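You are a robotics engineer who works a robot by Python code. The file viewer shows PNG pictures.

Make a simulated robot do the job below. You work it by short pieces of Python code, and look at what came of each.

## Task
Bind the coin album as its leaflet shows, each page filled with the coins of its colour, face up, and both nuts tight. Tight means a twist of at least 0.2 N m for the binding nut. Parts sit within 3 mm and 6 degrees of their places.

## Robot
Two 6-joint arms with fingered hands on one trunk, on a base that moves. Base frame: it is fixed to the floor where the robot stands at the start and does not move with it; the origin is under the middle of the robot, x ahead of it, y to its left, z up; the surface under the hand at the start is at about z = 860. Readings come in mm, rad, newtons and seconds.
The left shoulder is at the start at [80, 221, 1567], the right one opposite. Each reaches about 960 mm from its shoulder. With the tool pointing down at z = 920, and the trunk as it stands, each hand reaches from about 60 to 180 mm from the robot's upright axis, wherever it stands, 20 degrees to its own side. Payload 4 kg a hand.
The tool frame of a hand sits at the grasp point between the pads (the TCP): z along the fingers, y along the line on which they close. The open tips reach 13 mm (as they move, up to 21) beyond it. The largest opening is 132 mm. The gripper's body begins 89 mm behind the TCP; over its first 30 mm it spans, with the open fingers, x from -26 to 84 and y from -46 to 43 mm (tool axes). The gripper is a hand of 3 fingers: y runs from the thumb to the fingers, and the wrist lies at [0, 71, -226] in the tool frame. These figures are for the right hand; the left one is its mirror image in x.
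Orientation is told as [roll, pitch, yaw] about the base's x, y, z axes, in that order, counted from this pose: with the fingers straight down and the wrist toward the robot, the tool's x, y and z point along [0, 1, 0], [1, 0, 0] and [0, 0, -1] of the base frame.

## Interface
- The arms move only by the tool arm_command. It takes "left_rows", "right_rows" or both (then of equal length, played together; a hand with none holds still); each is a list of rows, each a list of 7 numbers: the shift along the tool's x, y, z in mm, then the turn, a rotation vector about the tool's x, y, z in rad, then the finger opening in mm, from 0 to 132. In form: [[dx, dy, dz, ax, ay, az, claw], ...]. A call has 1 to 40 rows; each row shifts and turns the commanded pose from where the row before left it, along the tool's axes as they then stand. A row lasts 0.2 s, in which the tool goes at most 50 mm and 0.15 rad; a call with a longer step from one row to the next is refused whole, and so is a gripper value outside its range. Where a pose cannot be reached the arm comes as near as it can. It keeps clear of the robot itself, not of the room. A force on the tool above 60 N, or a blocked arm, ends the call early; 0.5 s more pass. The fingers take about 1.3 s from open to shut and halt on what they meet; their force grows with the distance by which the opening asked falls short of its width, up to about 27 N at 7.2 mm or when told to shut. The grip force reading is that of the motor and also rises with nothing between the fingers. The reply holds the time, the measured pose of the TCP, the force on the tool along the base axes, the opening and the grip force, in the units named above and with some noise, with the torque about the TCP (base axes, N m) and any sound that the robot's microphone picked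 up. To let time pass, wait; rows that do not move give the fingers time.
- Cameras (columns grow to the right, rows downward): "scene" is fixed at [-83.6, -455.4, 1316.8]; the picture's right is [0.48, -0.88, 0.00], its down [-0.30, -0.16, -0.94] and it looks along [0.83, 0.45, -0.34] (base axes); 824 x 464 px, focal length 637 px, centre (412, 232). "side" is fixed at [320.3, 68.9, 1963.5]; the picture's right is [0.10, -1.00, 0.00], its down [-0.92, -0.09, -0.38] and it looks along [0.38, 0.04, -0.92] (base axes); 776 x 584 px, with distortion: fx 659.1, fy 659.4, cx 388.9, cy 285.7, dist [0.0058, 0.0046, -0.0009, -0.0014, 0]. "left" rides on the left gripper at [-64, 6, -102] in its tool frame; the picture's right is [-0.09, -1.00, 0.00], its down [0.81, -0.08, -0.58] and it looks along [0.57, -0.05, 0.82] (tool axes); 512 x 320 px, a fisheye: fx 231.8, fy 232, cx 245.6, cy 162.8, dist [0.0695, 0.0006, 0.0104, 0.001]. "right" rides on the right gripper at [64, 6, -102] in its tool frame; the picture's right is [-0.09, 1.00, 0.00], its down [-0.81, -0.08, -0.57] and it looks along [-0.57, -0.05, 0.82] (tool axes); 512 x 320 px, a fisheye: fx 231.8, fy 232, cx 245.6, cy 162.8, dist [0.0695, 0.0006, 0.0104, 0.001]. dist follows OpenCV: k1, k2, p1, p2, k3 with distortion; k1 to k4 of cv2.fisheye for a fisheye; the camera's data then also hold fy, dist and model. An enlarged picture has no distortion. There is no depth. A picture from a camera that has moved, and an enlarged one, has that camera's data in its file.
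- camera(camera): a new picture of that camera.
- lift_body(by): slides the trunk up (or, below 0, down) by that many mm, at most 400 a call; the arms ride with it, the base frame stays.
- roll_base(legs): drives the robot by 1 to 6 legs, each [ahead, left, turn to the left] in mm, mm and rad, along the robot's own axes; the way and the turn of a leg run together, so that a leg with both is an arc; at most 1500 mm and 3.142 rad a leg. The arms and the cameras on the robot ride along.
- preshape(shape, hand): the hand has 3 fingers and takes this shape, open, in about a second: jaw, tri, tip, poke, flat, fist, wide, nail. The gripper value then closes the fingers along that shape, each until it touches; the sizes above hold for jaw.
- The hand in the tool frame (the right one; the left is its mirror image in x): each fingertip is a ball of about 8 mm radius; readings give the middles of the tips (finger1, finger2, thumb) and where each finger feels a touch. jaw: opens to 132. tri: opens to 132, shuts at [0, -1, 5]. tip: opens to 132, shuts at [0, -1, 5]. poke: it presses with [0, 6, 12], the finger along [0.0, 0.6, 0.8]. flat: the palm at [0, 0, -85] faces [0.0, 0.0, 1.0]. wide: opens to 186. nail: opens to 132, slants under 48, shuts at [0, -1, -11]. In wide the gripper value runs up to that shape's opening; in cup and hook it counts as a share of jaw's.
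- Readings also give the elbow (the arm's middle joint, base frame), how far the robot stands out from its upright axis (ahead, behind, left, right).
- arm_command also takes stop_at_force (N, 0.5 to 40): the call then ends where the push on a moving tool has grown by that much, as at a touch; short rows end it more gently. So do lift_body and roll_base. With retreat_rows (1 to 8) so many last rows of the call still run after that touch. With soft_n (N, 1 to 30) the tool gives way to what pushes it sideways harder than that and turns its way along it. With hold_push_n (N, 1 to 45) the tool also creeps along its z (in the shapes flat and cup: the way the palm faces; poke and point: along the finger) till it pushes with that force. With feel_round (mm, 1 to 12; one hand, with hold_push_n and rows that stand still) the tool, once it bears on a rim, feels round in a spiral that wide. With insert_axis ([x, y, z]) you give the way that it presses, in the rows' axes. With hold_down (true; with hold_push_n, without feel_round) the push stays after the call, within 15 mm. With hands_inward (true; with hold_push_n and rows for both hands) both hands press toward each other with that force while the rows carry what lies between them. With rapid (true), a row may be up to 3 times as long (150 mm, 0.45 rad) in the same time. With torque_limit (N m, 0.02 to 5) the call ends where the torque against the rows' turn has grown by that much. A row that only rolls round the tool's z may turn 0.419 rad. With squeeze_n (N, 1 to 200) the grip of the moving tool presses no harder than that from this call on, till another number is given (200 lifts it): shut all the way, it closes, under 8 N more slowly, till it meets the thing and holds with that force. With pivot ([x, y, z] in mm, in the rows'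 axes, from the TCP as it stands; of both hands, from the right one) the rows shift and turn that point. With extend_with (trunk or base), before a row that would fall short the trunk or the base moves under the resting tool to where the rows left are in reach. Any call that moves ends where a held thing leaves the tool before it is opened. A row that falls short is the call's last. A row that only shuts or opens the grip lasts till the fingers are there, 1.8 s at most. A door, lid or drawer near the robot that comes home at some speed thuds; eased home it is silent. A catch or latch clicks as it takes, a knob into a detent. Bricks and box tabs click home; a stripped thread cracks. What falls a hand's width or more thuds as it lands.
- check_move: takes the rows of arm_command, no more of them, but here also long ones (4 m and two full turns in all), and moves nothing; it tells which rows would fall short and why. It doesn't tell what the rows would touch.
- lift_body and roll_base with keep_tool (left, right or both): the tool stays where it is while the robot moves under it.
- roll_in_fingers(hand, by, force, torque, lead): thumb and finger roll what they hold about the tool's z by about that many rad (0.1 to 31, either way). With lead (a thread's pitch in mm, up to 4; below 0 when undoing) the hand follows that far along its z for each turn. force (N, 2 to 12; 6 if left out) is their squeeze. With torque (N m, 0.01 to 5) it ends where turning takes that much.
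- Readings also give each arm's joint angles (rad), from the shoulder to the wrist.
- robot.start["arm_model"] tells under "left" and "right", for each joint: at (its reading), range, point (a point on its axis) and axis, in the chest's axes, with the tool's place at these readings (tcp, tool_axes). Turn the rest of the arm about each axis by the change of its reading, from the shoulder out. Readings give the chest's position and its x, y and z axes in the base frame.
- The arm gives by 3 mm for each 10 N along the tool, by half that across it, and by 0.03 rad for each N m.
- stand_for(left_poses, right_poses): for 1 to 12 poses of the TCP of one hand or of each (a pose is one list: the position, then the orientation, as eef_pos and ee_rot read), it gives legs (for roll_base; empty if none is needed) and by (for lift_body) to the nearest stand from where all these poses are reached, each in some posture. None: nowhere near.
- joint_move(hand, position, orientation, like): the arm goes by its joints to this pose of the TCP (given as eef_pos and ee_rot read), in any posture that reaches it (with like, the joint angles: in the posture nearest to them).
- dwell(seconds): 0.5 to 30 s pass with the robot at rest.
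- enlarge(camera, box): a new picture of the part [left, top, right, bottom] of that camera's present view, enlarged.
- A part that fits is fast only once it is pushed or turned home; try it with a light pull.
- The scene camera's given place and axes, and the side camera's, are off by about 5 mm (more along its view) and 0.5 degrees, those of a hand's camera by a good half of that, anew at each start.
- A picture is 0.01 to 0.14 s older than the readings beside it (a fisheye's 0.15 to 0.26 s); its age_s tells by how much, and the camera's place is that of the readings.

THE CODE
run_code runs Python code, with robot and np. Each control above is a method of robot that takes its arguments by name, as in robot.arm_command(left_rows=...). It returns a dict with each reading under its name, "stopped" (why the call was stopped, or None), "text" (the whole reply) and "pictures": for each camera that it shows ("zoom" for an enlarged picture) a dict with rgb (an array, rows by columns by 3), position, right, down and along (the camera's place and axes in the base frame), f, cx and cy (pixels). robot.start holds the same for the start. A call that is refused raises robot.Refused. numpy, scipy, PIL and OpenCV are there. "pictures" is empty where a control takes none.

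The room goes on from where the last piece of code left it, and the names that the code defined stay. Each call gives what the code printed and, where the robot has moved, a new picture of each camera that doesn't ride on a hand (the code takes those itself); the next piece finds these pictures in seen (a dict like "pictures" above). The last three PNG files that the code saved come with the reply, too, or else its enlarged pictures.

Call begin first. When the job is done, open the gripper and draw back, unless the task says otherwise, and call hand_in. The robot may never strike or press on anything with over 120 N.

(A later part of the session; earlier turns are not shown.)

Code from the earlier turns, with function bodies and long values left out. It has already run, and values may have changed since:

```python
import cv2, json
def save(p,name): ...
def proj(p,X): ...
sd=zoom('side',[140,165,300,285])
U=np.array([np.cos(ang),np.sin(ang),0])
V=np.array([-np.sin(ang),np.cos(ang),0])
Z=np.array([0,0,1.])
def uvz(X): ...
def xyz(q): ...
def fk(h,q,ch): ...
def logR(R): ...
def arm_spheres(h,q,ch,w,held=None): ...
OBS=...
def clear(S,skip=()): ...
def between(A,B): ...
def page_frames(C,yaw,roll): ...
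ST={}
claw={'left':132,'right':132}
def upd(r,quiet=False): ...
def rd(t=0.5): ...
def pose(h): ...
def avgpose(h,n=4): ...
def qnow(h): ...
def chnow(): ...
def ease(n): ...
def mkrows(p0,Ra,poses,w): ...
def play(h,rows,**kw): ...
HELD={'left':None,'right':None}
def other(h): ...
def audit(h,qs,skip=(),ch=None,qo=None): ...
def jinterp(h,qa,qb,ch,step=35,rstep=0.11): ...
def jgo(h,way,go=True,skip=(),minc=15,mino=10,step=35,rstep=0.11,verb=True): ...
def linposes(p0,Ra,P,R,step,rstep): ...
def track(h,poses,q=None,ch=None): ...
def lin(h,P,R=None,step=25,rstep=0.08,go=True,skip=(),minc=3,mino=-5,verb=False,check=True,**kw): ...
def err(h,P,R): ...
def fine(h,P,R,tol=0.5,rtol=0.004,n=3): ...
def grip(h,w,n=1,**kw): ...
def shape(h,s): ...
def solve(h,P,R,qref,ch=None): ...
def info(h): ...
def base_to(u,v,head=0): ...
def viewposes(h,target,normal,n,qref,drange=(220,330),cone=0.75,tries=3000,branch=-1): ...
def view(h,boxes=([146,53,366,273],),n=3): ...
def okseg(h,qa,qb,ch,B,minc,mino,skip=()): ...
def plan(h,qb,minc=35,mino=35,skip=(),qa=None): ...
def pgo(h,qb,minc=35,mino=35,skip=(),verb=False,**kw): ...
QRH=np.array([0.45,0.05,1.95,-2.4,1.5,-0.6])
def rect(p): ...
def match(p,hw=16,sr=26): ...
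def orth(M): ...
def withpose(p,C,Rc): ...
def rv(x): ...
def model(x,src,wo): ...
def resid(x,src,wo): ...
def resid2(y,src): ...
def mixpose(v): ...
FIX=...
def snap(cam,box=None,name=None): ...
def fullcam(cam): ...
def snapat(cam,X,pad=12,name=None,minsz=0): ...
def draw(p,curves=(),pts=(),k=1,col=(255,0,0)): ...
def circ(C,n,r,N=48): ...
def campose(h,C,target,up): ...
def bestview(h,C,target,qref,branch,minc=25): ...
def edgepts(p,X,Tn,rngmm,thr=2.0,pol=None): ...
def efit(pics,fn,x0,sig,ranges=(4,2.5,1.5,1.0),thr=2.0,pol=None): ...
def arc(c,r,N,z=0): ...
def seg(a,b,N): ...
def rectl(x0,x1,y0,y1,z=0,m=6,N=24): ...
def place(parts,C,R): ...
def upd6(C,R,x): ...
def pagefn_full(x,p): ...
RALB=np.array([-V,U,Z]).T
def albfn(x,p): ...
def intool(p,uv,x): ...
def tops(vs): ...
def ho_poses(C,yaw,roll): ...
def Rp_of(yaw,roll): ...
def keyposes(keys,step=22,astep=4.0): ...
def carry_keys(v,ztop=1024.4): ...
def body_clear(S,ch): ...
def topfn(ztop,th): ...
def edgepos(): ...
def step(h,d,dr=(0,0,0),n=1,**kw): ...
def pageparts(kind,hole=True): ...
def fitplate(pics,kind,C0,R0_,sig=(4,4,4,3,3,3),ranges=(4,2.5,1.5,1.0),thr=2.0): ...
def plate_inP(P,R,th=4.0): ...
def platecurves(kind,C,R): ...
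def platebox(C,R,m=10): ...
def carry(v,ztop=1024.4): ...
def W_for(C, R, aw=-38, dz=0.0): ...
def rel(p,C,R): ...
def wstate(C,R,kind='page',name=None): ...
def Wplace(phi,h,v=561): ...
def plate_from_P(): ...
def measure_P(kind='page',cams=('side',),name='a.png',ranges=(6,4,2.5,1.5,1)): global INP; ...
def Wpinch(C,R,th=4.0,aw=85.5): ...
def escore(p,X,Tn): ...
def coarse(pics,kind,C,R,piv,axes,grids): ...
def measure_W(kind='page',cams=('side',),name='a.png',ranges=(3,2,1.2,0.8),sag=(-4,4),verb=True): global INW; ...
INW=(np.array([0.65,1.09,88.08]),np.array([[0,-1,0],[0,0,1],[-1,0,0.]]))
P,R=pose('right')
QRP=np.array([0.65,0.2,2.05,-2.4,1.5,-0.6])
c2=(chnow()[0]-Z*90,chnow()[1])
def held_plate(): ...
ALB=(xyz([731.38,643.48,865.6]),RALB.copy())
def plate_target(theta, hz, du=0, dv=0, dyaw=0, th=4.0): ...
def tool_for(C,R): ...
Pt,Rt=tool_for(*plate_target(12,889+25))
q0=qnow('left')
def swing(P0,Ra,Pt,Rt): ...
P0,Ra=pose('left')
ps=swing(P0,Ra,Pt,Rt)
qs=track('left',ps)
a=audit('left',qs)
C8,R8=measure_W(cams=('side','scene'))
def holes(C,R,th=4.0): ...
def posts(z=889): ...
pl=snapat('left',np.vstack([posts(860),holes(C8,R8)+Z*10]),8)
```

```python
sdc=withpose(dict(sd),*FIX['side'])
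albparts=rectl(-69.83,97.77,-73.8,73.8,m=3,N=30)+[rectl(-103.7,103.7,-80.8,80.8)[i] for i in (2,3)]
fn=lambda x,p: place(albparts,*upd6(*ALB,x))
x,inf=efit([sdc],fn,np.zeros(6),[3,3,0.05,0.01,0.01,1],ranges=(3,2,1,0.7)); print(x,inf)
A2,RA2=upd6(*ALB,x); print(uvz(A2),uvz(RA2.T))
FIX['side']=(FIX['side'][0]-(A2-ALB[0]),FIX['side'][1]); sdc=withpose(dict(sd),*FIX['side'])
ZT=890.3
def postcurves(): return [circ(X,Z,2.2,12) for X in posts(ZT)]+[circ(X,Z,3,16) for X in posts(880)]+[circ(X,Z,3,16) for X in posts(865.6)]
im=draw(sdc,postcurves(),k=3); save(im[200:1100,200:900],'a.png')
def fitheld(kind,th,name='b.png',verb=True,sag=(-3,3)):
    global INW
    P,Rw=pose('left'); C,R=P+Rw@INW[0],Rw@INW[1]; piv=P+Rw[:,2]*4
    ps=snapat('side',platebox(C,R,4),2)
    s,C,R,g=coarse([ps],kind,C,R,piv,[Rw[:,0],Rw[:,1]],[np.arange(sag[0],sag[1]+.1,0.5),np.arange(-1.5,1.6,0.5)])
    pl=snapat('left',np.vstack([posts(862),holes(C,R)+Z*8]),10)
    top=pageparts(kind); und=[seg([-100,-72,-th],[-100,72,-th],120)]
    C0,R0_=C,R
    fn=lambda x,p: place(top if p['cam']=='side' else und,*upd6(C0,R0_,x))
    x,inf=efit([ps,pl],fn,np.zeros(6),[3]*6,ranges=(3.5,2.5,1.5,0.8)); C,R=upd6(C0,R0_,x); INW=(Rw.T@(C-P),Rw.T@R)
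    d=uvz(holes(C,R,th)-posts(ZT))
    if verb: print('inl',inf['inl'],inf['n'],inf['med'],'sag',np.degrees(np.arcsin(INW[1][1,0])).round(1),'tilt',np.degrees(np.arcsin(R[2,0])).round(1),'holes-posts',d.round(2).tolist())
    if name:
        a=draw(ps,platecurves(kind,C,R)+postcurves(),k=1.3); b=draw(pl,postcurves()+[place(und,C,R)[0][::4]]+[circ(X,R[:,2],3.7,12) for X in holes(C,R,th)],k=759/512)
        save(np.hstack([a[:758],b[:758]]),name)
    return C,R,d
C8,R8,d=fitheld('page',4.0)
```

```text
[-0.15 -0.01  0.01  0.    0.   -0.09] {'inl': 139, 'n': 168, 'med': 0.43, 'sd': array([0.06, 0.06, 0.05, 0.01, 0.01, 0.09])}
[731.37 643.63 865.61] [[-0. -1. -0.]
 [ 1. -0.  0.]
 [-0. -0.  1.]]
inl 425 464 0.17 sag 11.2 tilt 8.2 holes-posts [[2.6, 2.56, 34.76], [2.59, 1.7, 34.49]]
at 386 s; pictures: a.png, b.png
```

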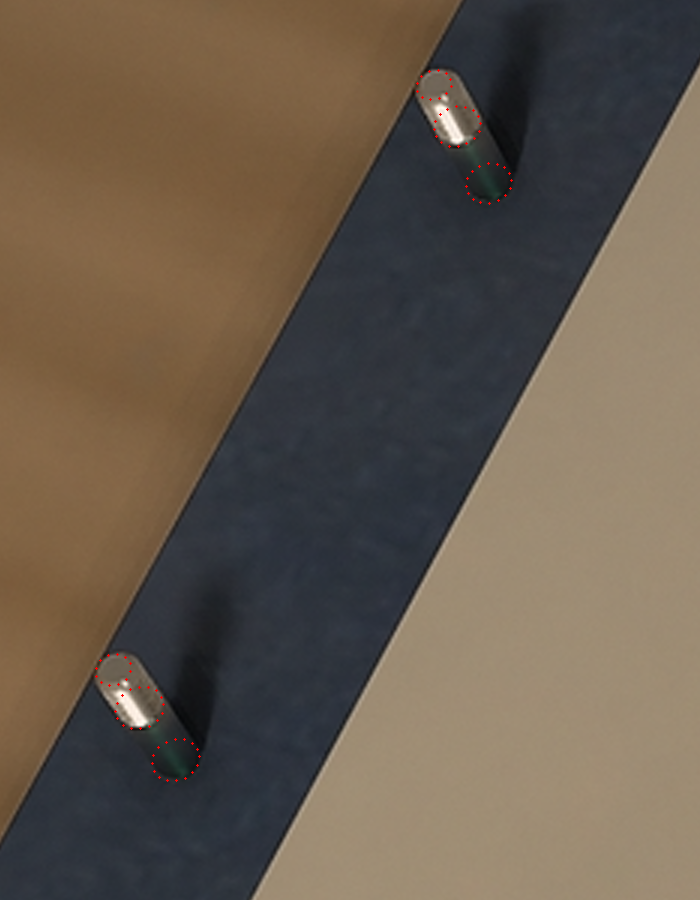

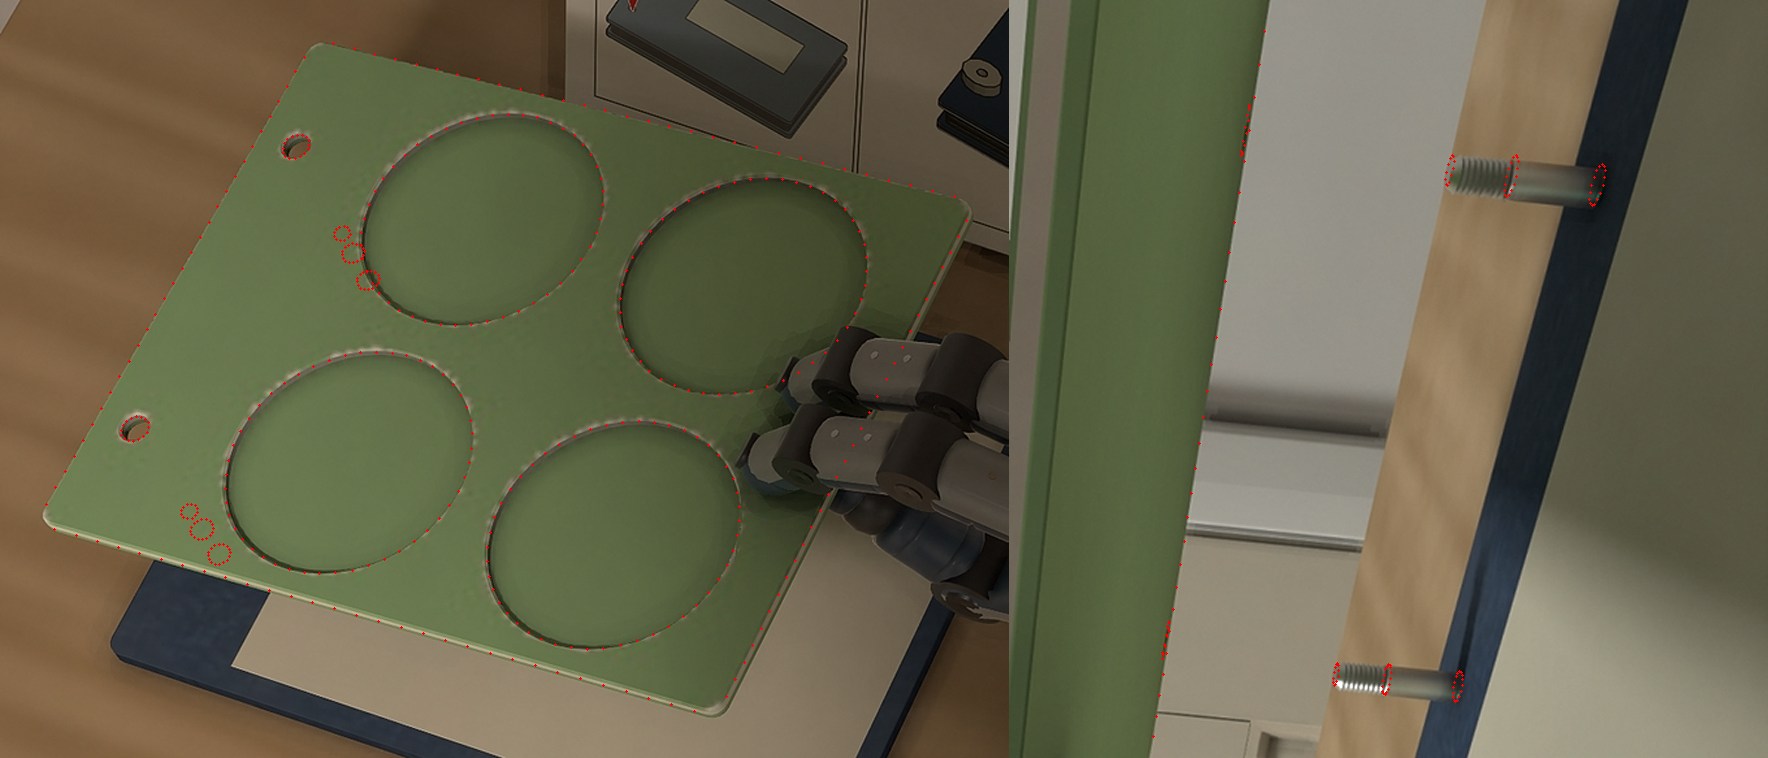

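```python
ALB=(ALB[0]-V*0.3,ALB[1])
def moveplate(C,R,Ct,Rt_,step_=8,rstep=0.03,**kw):
    # rigid move of the left hand that takes the plate from its measured pose to the target
    P,Rw=pose('left'); Q=Rt_@R.T
    return lin('left',Ct+Q@(P-C),Q@Rw,step=step_,rstep=rstep,skip=('posts','album'),minc=2,**kw)
moveplate(C8,R8,*plate_target(10,ZT+10),verb=True); rd(); C8,R8,d=fitheld('page',4.0)
for i in range(4):
    moveplate(C8,R8,*plate_target(10,ZT+3.5),stop_at_force=3); rd(); C8,R8,d=fitheld('page',4.0)
    if np.abs(d[:,:2]).max()<0.5: break
info('left')
```

```text
lin left 4 {'room': (18.1, 'table', 16), 'other': (301.7, (44, 18)), 'body': 110.4, 'margin': 0.38, 'minJ6': 1.59} [-0.37  0.51  0.65 -0.81 -1.59  2.11]
inl 428 464 0.19 sag 11.2 tilt 9.8 holes-posts [[0.41, 0.14, 10.1], [0.41, 0.0, 9.93]]
inl 429 464 0.21 sag 11.2 tilt 10.2 holes-posts [[0.34, -0.61, 2.78], [0.34, -0.75, 3.08]]
inl 427 464 0.22 sag 11.2 tilt 10.3 holes-posts [[-1.41, -0.63, 2.58], [-1.41, 0.08, 2.82]]
inl 430 464 0.19 sag 11.2 tilt 9.9 holes-posts [[0.15, 0.49, 3.77], [0.15, 0.37, 3.44]]
left uvz [732.46 558.83 926.3 ] z [0.   1.   0.02] y [ 0.01 -0.02  1.  ] q [-0.38  0.5   0.65 -0.81 -1.58  2.12] w 1.7 gf 27.0 F [-0.31, -0.36, -0.24] [('left_touch', [[-12.2, 2.0, 3.0], [11.4, 1.3, 2.5], [0.0, -2.8, 3.6]])]
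at 391 s; pictures: scene, side, b.png
```

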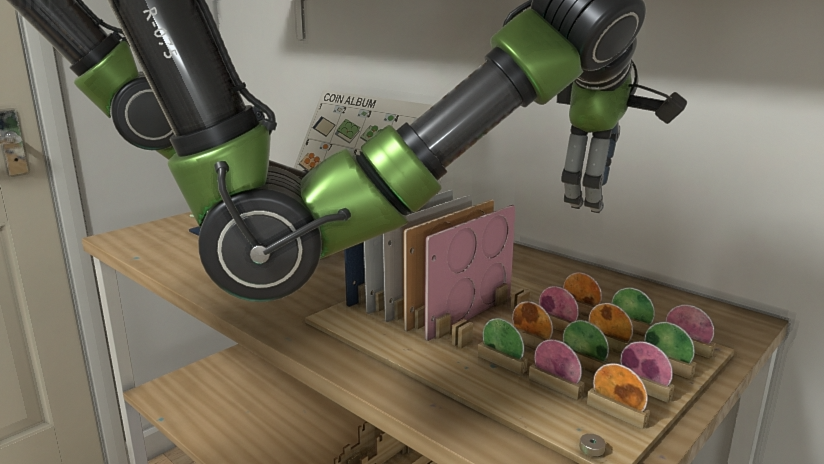

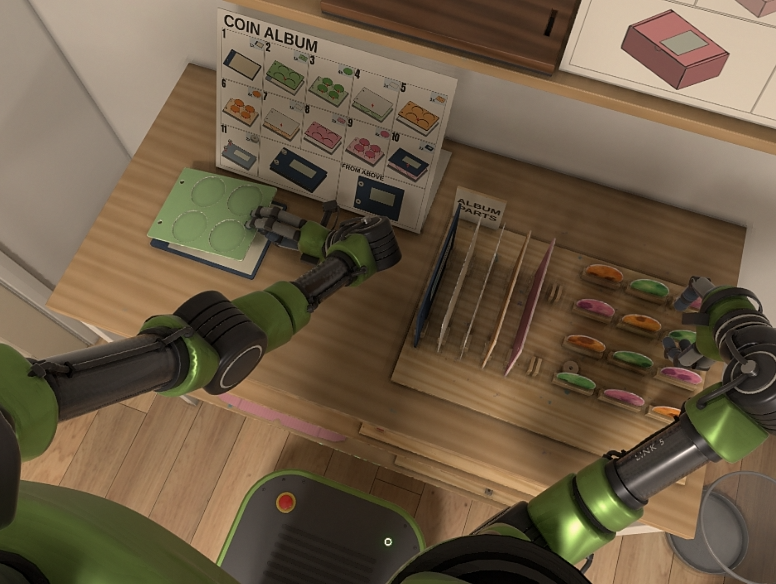

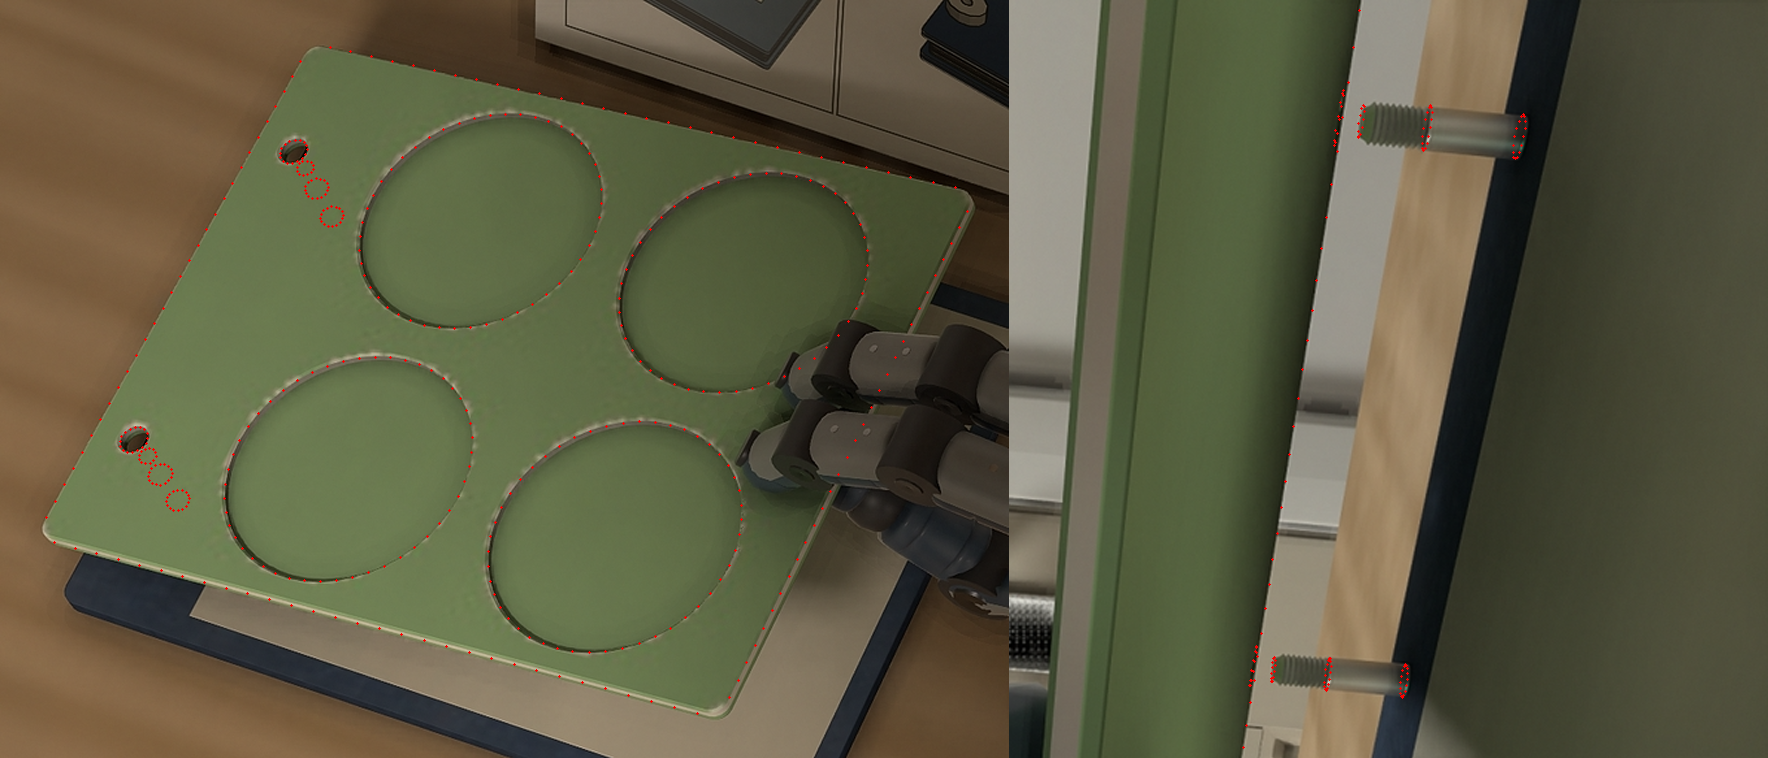

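```python
step('left',-Z*6-V*0.6,n=3,stop_at_force=3); rd(); C8,R8,d=fitheld('page',4.0,name='a.png')
def pitchW(dphi,dz=0,dv=0,n=3,**kw):
    # tip the tool down by dphi (deg) about the pinch, shifting the pinch by dz, dv
    P,R=pose('left'); piv=P+R[:,2]*4; Q=rv(-U*np.radians(dphi))
    Pn=piv+Z*dz+V*dv+Q@(P-piv); ps=[(P+(Pn-P)*t,rv(-U*np.radians(dphi)*t)@R) for t in np.arange(1,n+1)/n]
    return play('left',mkrows(P,R,ps,claw['left']),**kw)
pitchW(2.2,-1,1.0,stop_at_force=3); rd(); C8,R8,d=fitheld('page',4.0); info('left')
```

```text
inl 419 464 0.24 sag 11.2 tilt 10.0 holes-posts [[0.0, 0.06, -2.34], [0.0, -0.03, -2.7]]
inl 410 464 0.24 sag 11.1 tilt 11.8 holes-posts [[0.2, -0.17, -8.85], [0.2, -0.19, -8.9]]
left uvz [732.07 559.56 919.2 ] z [ 0.    1.   -0.01] y [0.01 0.01 1.  ] q [-0.37  0.49  0.66 -0.78 -1.57  2.12] w 1.7 gf 27.1 F [-0.27, -0.09, 0.08] [('left_touch', [[-12.1, 1.9, 2.5], [11.0, 1.3, 3.1], [-0.9, -2.6, 3.8]])]
at 394 s; pictures: scene, side, a.png, b.png
```

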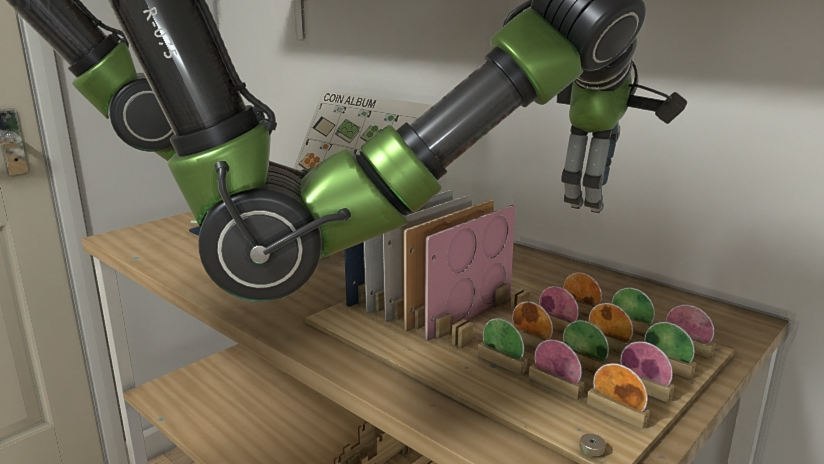

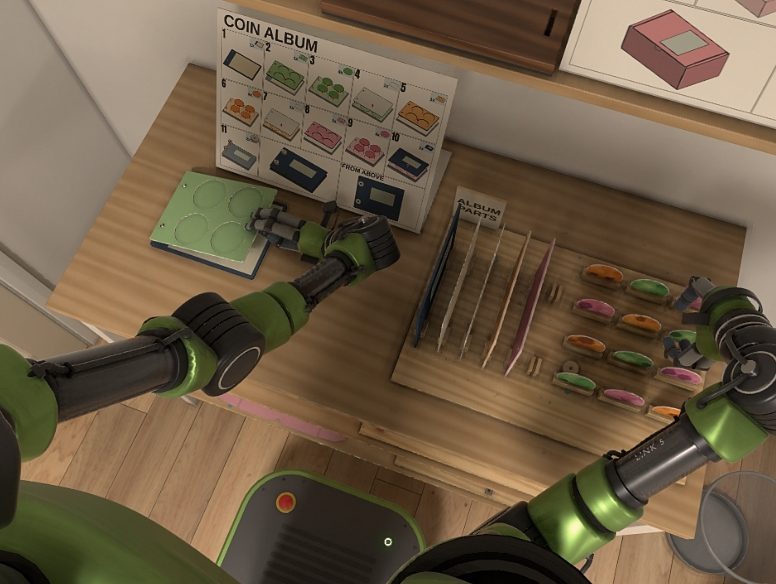

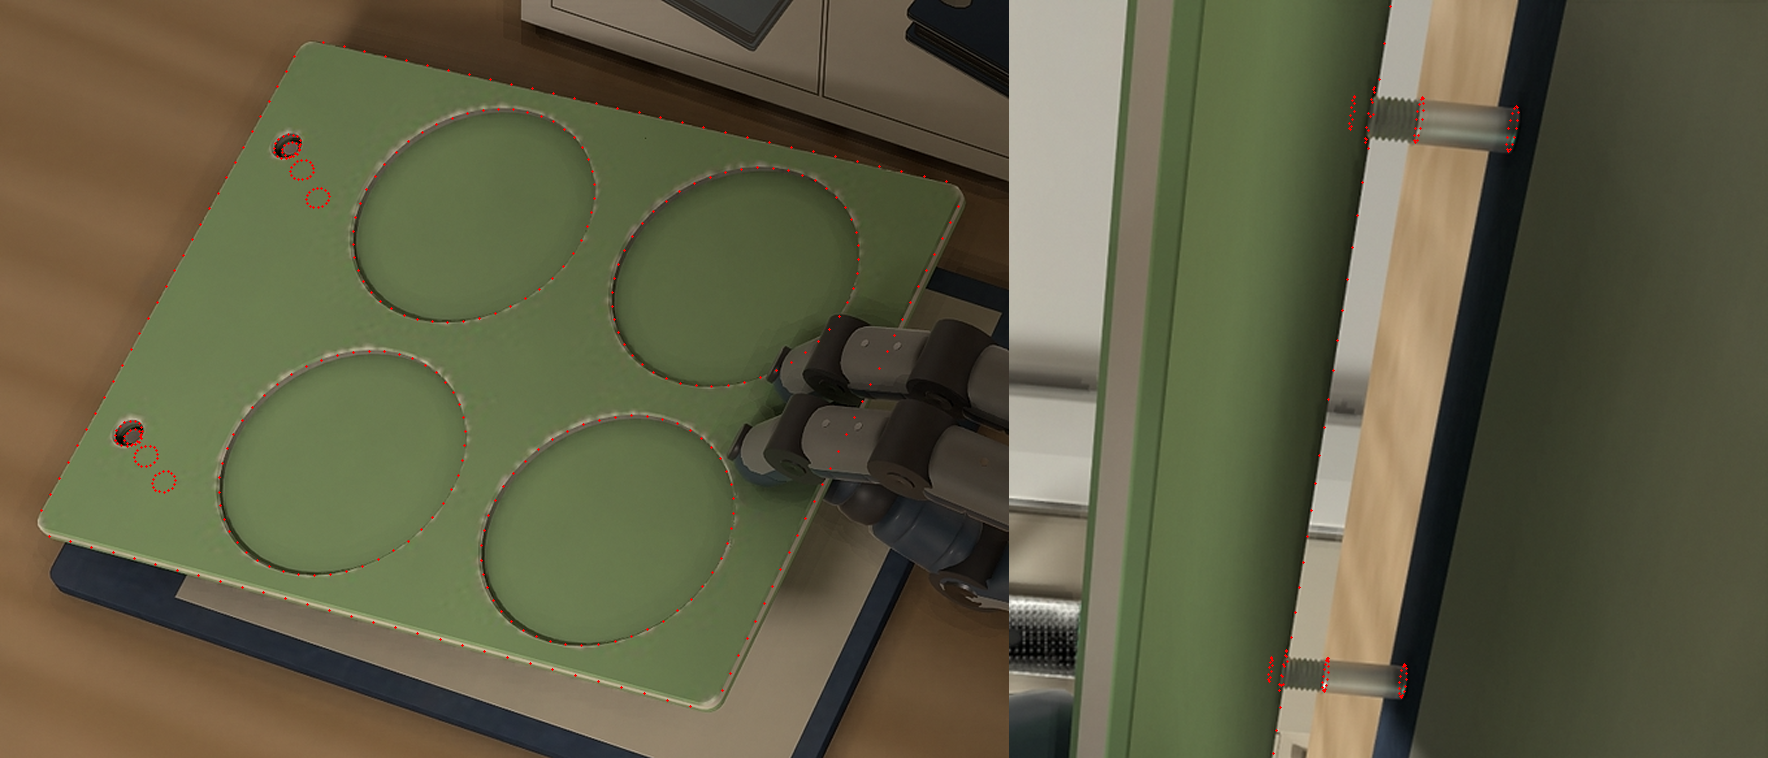

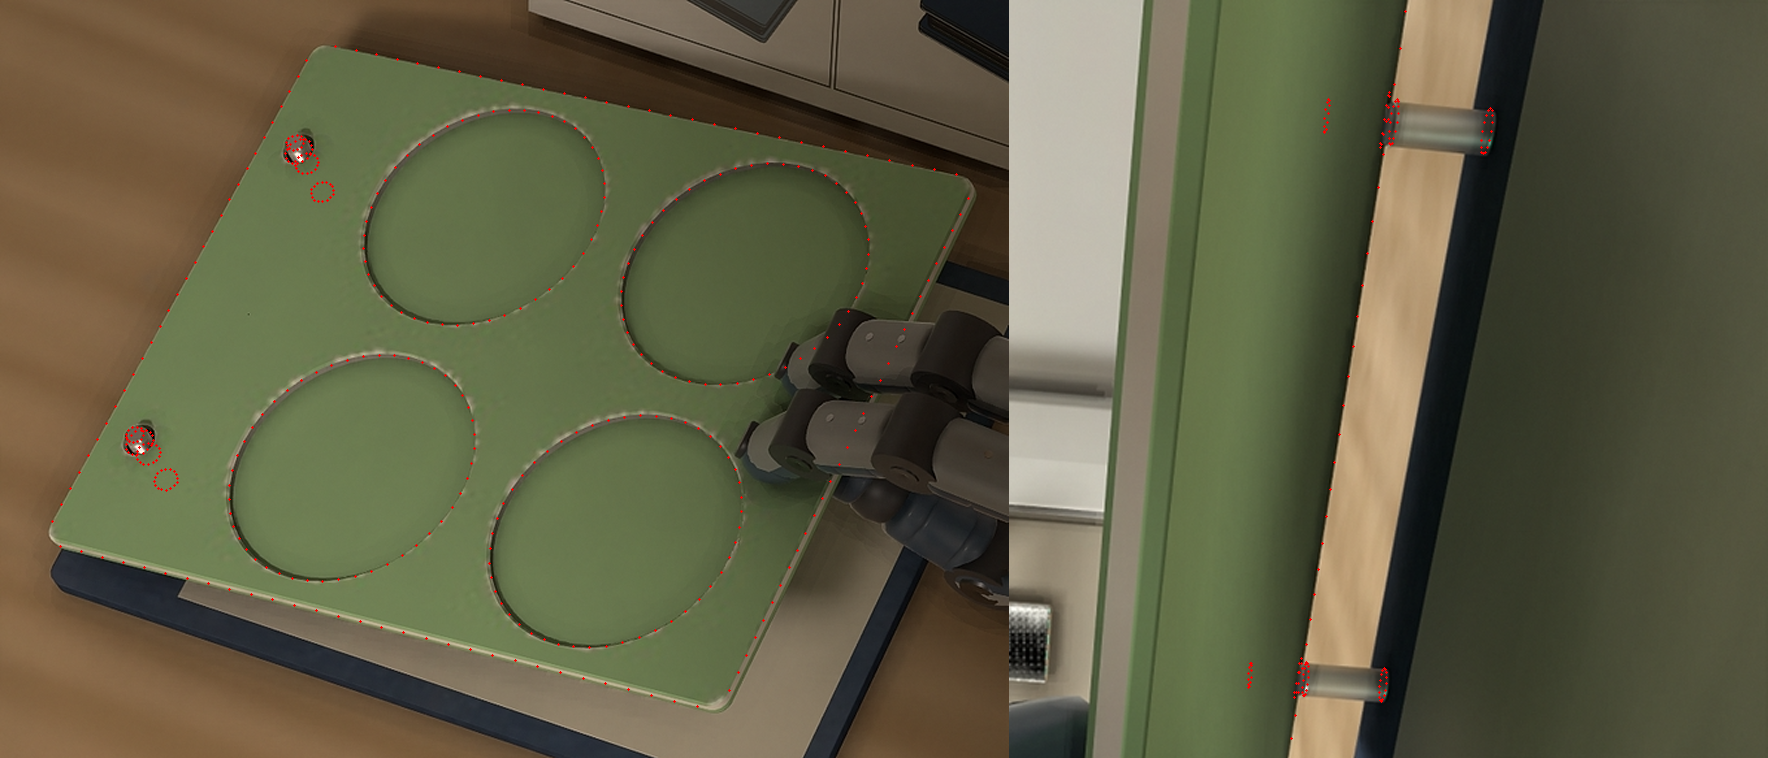

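```python
ZTAB=861.3
def phiW(): return np.degrees(np.arcsin(-pose('left')[1][2,2]))
def lowerW(phi1,zc1,dv=0,n=10,**kw):
    P,R=pose('left'); th=np.array(ST['left_fingertips'][2]); c=P+R@th; ph0=phiW(); ps=[]
    for t in np.arange(1,n+1)/n:
        Rn=rv(-U*np.radians((phi1-ph0)*t))@R; cn=c+Z*(zc1-c[2])*t+V*dv*t; ps.append((cn-Rn@th,Rn))
    qs=track('left',ps); a=audit('left',qs,skip=('posts','album','table')); assert a['margin']>0.02 and a['room'][0]>0,a
    return play('left',mkrows(P,R,ps,claw['left']),**kw)
def thumbz(): P,R=pose('left'); return (P+R@np.array(ST['left_fingertips'][2]))[2]
HELD['left']=None
pitchW(5,-3,1.5,stop_at_force=3); rd(); print(phiW(),thumbz()-ZTAB); 
grip('left',10,n=2); rd(); print(phiW(),thumbz()-ZTAB); info('left')
bx=platebox(ALB[0]+Z*20,ALB[1],25)
a=snapat('side',bx,2)['rgb']
lowerW(18,ZTAB+30,dv=-1.5,n=6,stop_at_force=3); rd(); print(phiW(),thumbz()-ZTAB); info('left')
b=snapat('side',bx,2)['rgb']; save(np.hstack([a,b]),'a.png'); snap('left',[130,40,400,310],'b.png')
```

```text
5.857860706108477 47.729575450618654
5.857860706108477 43.085145851675634
left uvz [732.09 560.29 917.6 ] z [ 0.    0.99 -0.1 ] y [0.01 0.1  0.99] q [-0.35  0.44  0.82 -0.71 -1.58  2.04] w 10.5 gf 0.1 F [0.08, 0.07, -0.51] [('left_touch', [None, None, [-0.1, -4.1, 4.4]])]
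17.744740287659887 28.621716801723323
left uvz [731.7  562.25 903.9 ] z [ 0.    0.95 -0.3 ] y [0.01 0.3  0.95] q [-0.31  0.36  1.03 -0.53 -1.58  1.92] w 7.6 gf 0.0 F [-0.37, -0.46, -0.61] [('left_touch', [None, None, [0.0, -4.0, 3.1]])]
at 400 s; pictures: scene, side, a.png, b.png
```

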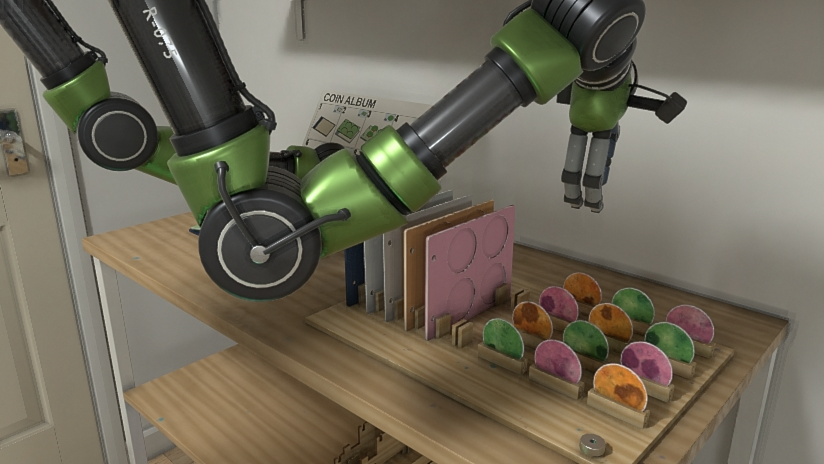

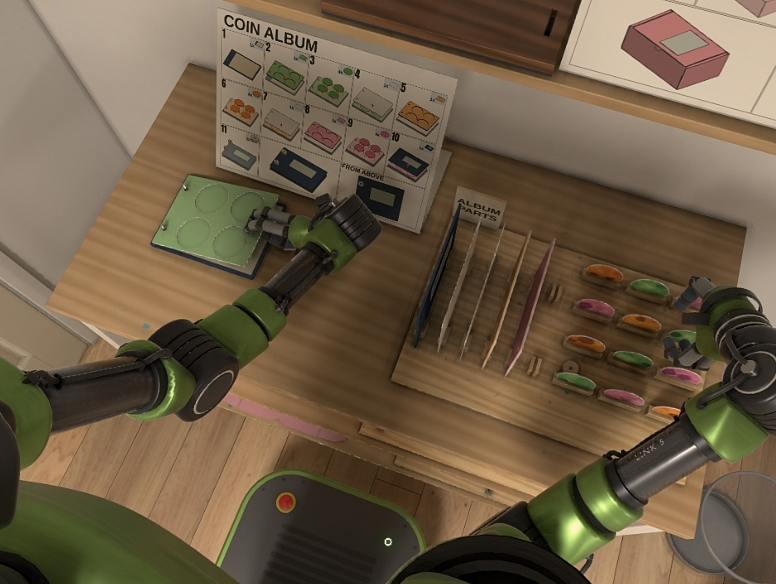

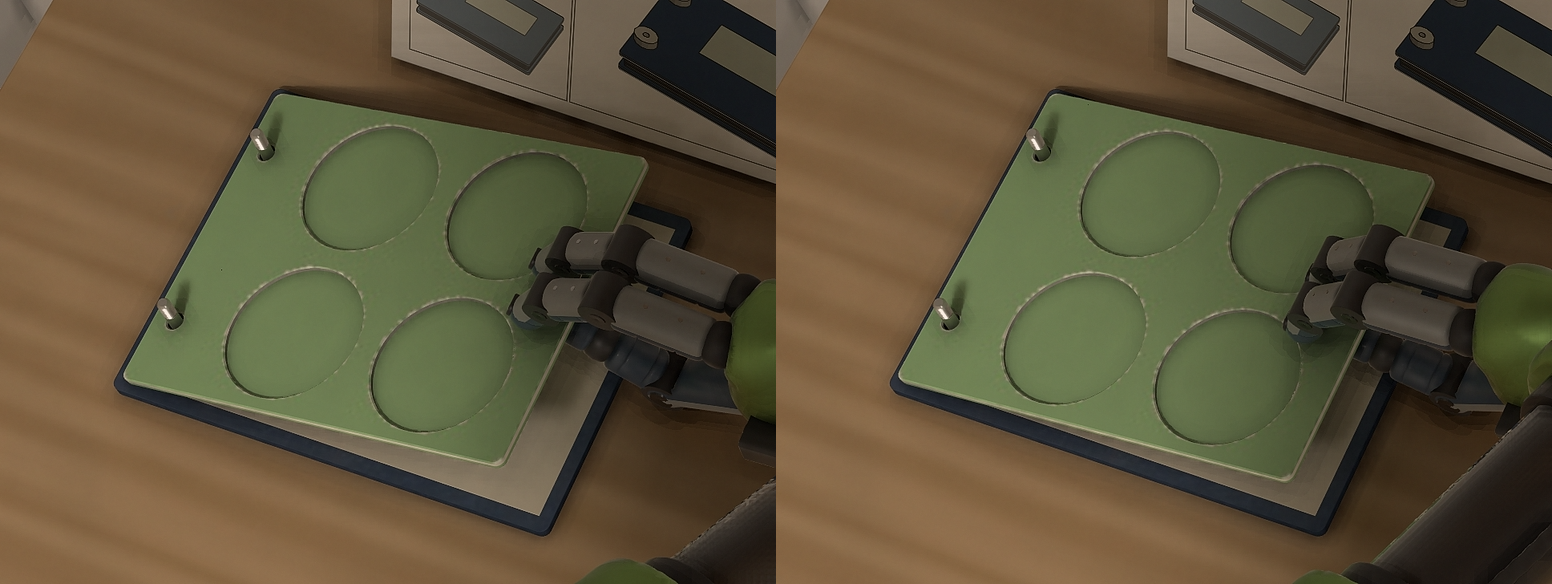

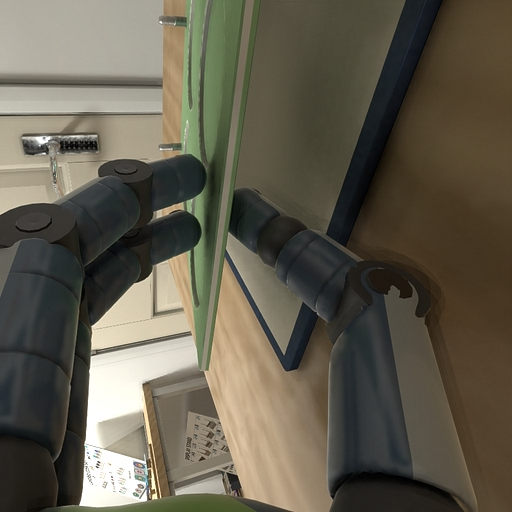

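```python
grip('left',14,n=1)
lowerW(34,ZTAB+16.5,dv=-1.5,n=7,stop_at_force=3); rd(); print(phiW(),thumbz()-ZTAB); info('left')
a=snap('left',[130,40,400,310])['rgb']
step('left',-V*16,n=8,stop_at_force=4); rd(); info('left'); b=snap('left',[130,40,400,310])['rgb']
step('left',-V*16,n=10,stop_at_force=4); rd(); info('left'); c=snap('left',[130,40,400,310])['rgb']
save(np.hstack([a,b,c]),'a.png')
step('left',-V*15+Z*40,n=4); rd()
def fitflat(kind,ztop,name='b.png',cams=('side',)):
    C=ALB[0].copy(); C[2]=ztop; pics=[snapat(c,platebox(C,ALB[1],10),2) for c in cams]
    C,R,x,inf=fitplate(pics,kind,C,ALB[1],sig=(4,4,0.3,0.3,0.3,3),ranges=(4,2.5,1.5,0.8)); print('flat',x,inf['inl'],inf['n'],inf['med'])
    save(draw(pics[0],platecurves(kind,C,R)+postcurves(),k=1.4),name); return C,R
CG,RG=fitflat('page',869.6)
```

```text
34.01428831746222 16.51836694888459
left uvz [731.12 566.13 894.6 ] z [ 0.    0.83 -0.56] y [0.01 0.56 0.83] q [-0.21  0.29  1.25 -0.27 -1.6   1.77] w 14.6 gf 0.0 F [0.07, -0.39, -0.6] [('left_touch', [None, None, [-0.1, -10.0, -0.3]])]
left uvz [732.   549.74 895.6 ] z [ 0.    0.83 -0.56] y [0.01 0.56 0.83] q [-0.24  0.3   1.23 -0.27 -1.61  1.81] w 15.7 gf 0.0 F [0.51, 0.13, -0.7] []
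left uvz [731.2  533.43 895.3 ] z [ 0.    0.83 -0.56] y [0.01 0.56 0.83] q [-0.27  0.31  1.22 -0.27 -1.61  1.84] w 15.5 gf 0.1 F [0.09, -0.07, 0.32] []
flat [-0.5  -0.5   0.07  0.1   0.17 -0.11] 288 344 0.35
at 411 s; pictures: scene, side, a.png, b.png
```

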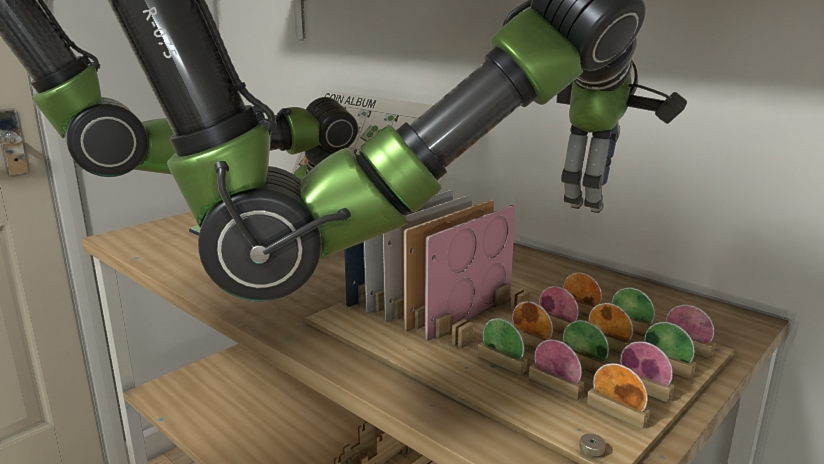

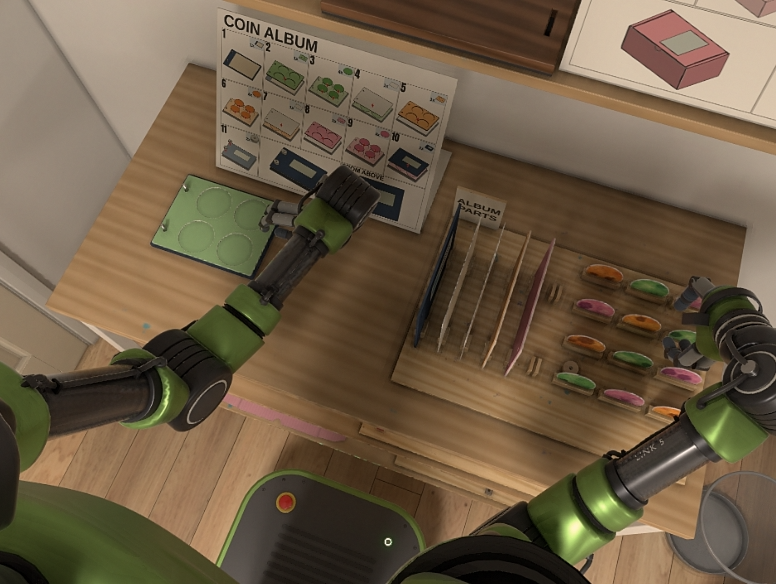

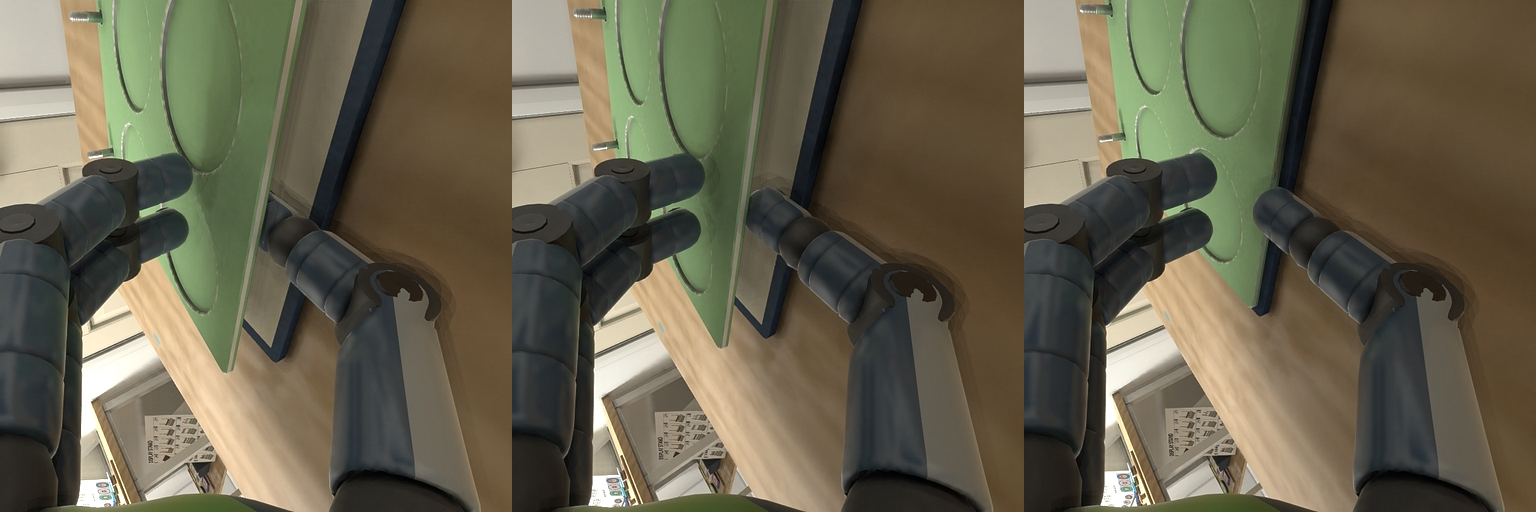

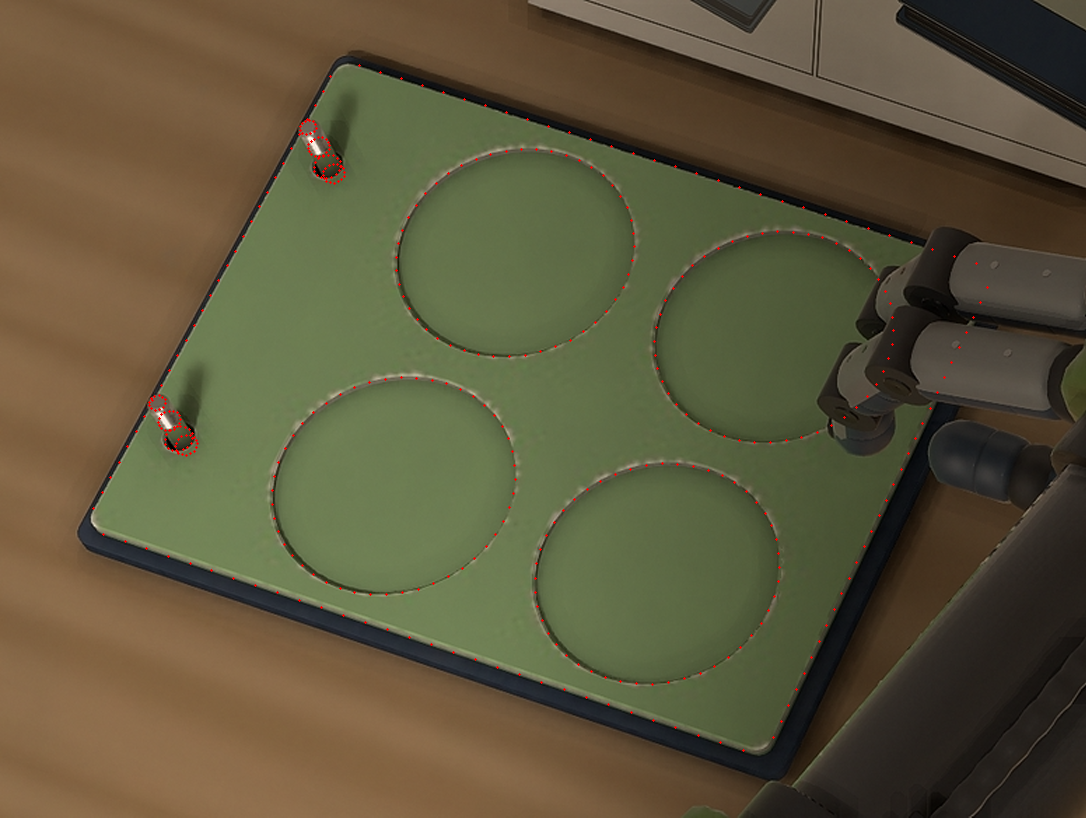

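```python
OBS['album']=([643,530,860],[816,748,872]); OBS['posts']=([680,725,860],[783,738,891]); OBS['pages']=([620,55,860],[828,225,1032]); OBS['blocks']=([650,8,860],[815,35,908])
P,R=pose('left'); lin('left',P+Z*50)
upd(robot.lift_body(by=90)); info('left'); print(ST['chest position'],ST['trunk travel left (down, up)'])
CP=[]; box=xyz([[u,v,z] for u in (640,860) for v in (-245,-15) for z in (870,935)])
CP.append(snapat('scene',box,3))
grip('right',132)
for C in [(540,-130,1120),(640,-330,1090)]:
    q=bestview('right',np.array(C),(740,-130,900),qnow('right'),1); print(C,q)
    if q is None: continue
    pgo('right',q); rd(); CP.append(snapat('right',box,3))
CP.append(snapat('side',box,3))
save(np.hstack([cv2.resize(p['rgb'],None,fx=1.5,fy=1.5) for p in CP[1:-1]]),'a.png'); save(CP[0],'b.png')
```

```text
left uvz [ 732.23  520.49 1074.4 ] z [ 0.    0.83 -0.56] y [0.01 0.56 0.83] q [-0.3   0.32  1.48 -0.28 -1.87  1.79] w 15.5 gf 0.1 F [-0.5, 0.7, 0.1] []
[247.7, 246.2, 1566.4] [-820.0, 20.0]
(540, -130, 1120) [ 1.06 -0.04  1.47 -2.02  1.87  2.8 ]
(640, -330, 1090) [ 0.8   0.29  1.4  -2.61  1.13 -0.44]
at 437 s; pictures: scene, side, a.png, b.png
```

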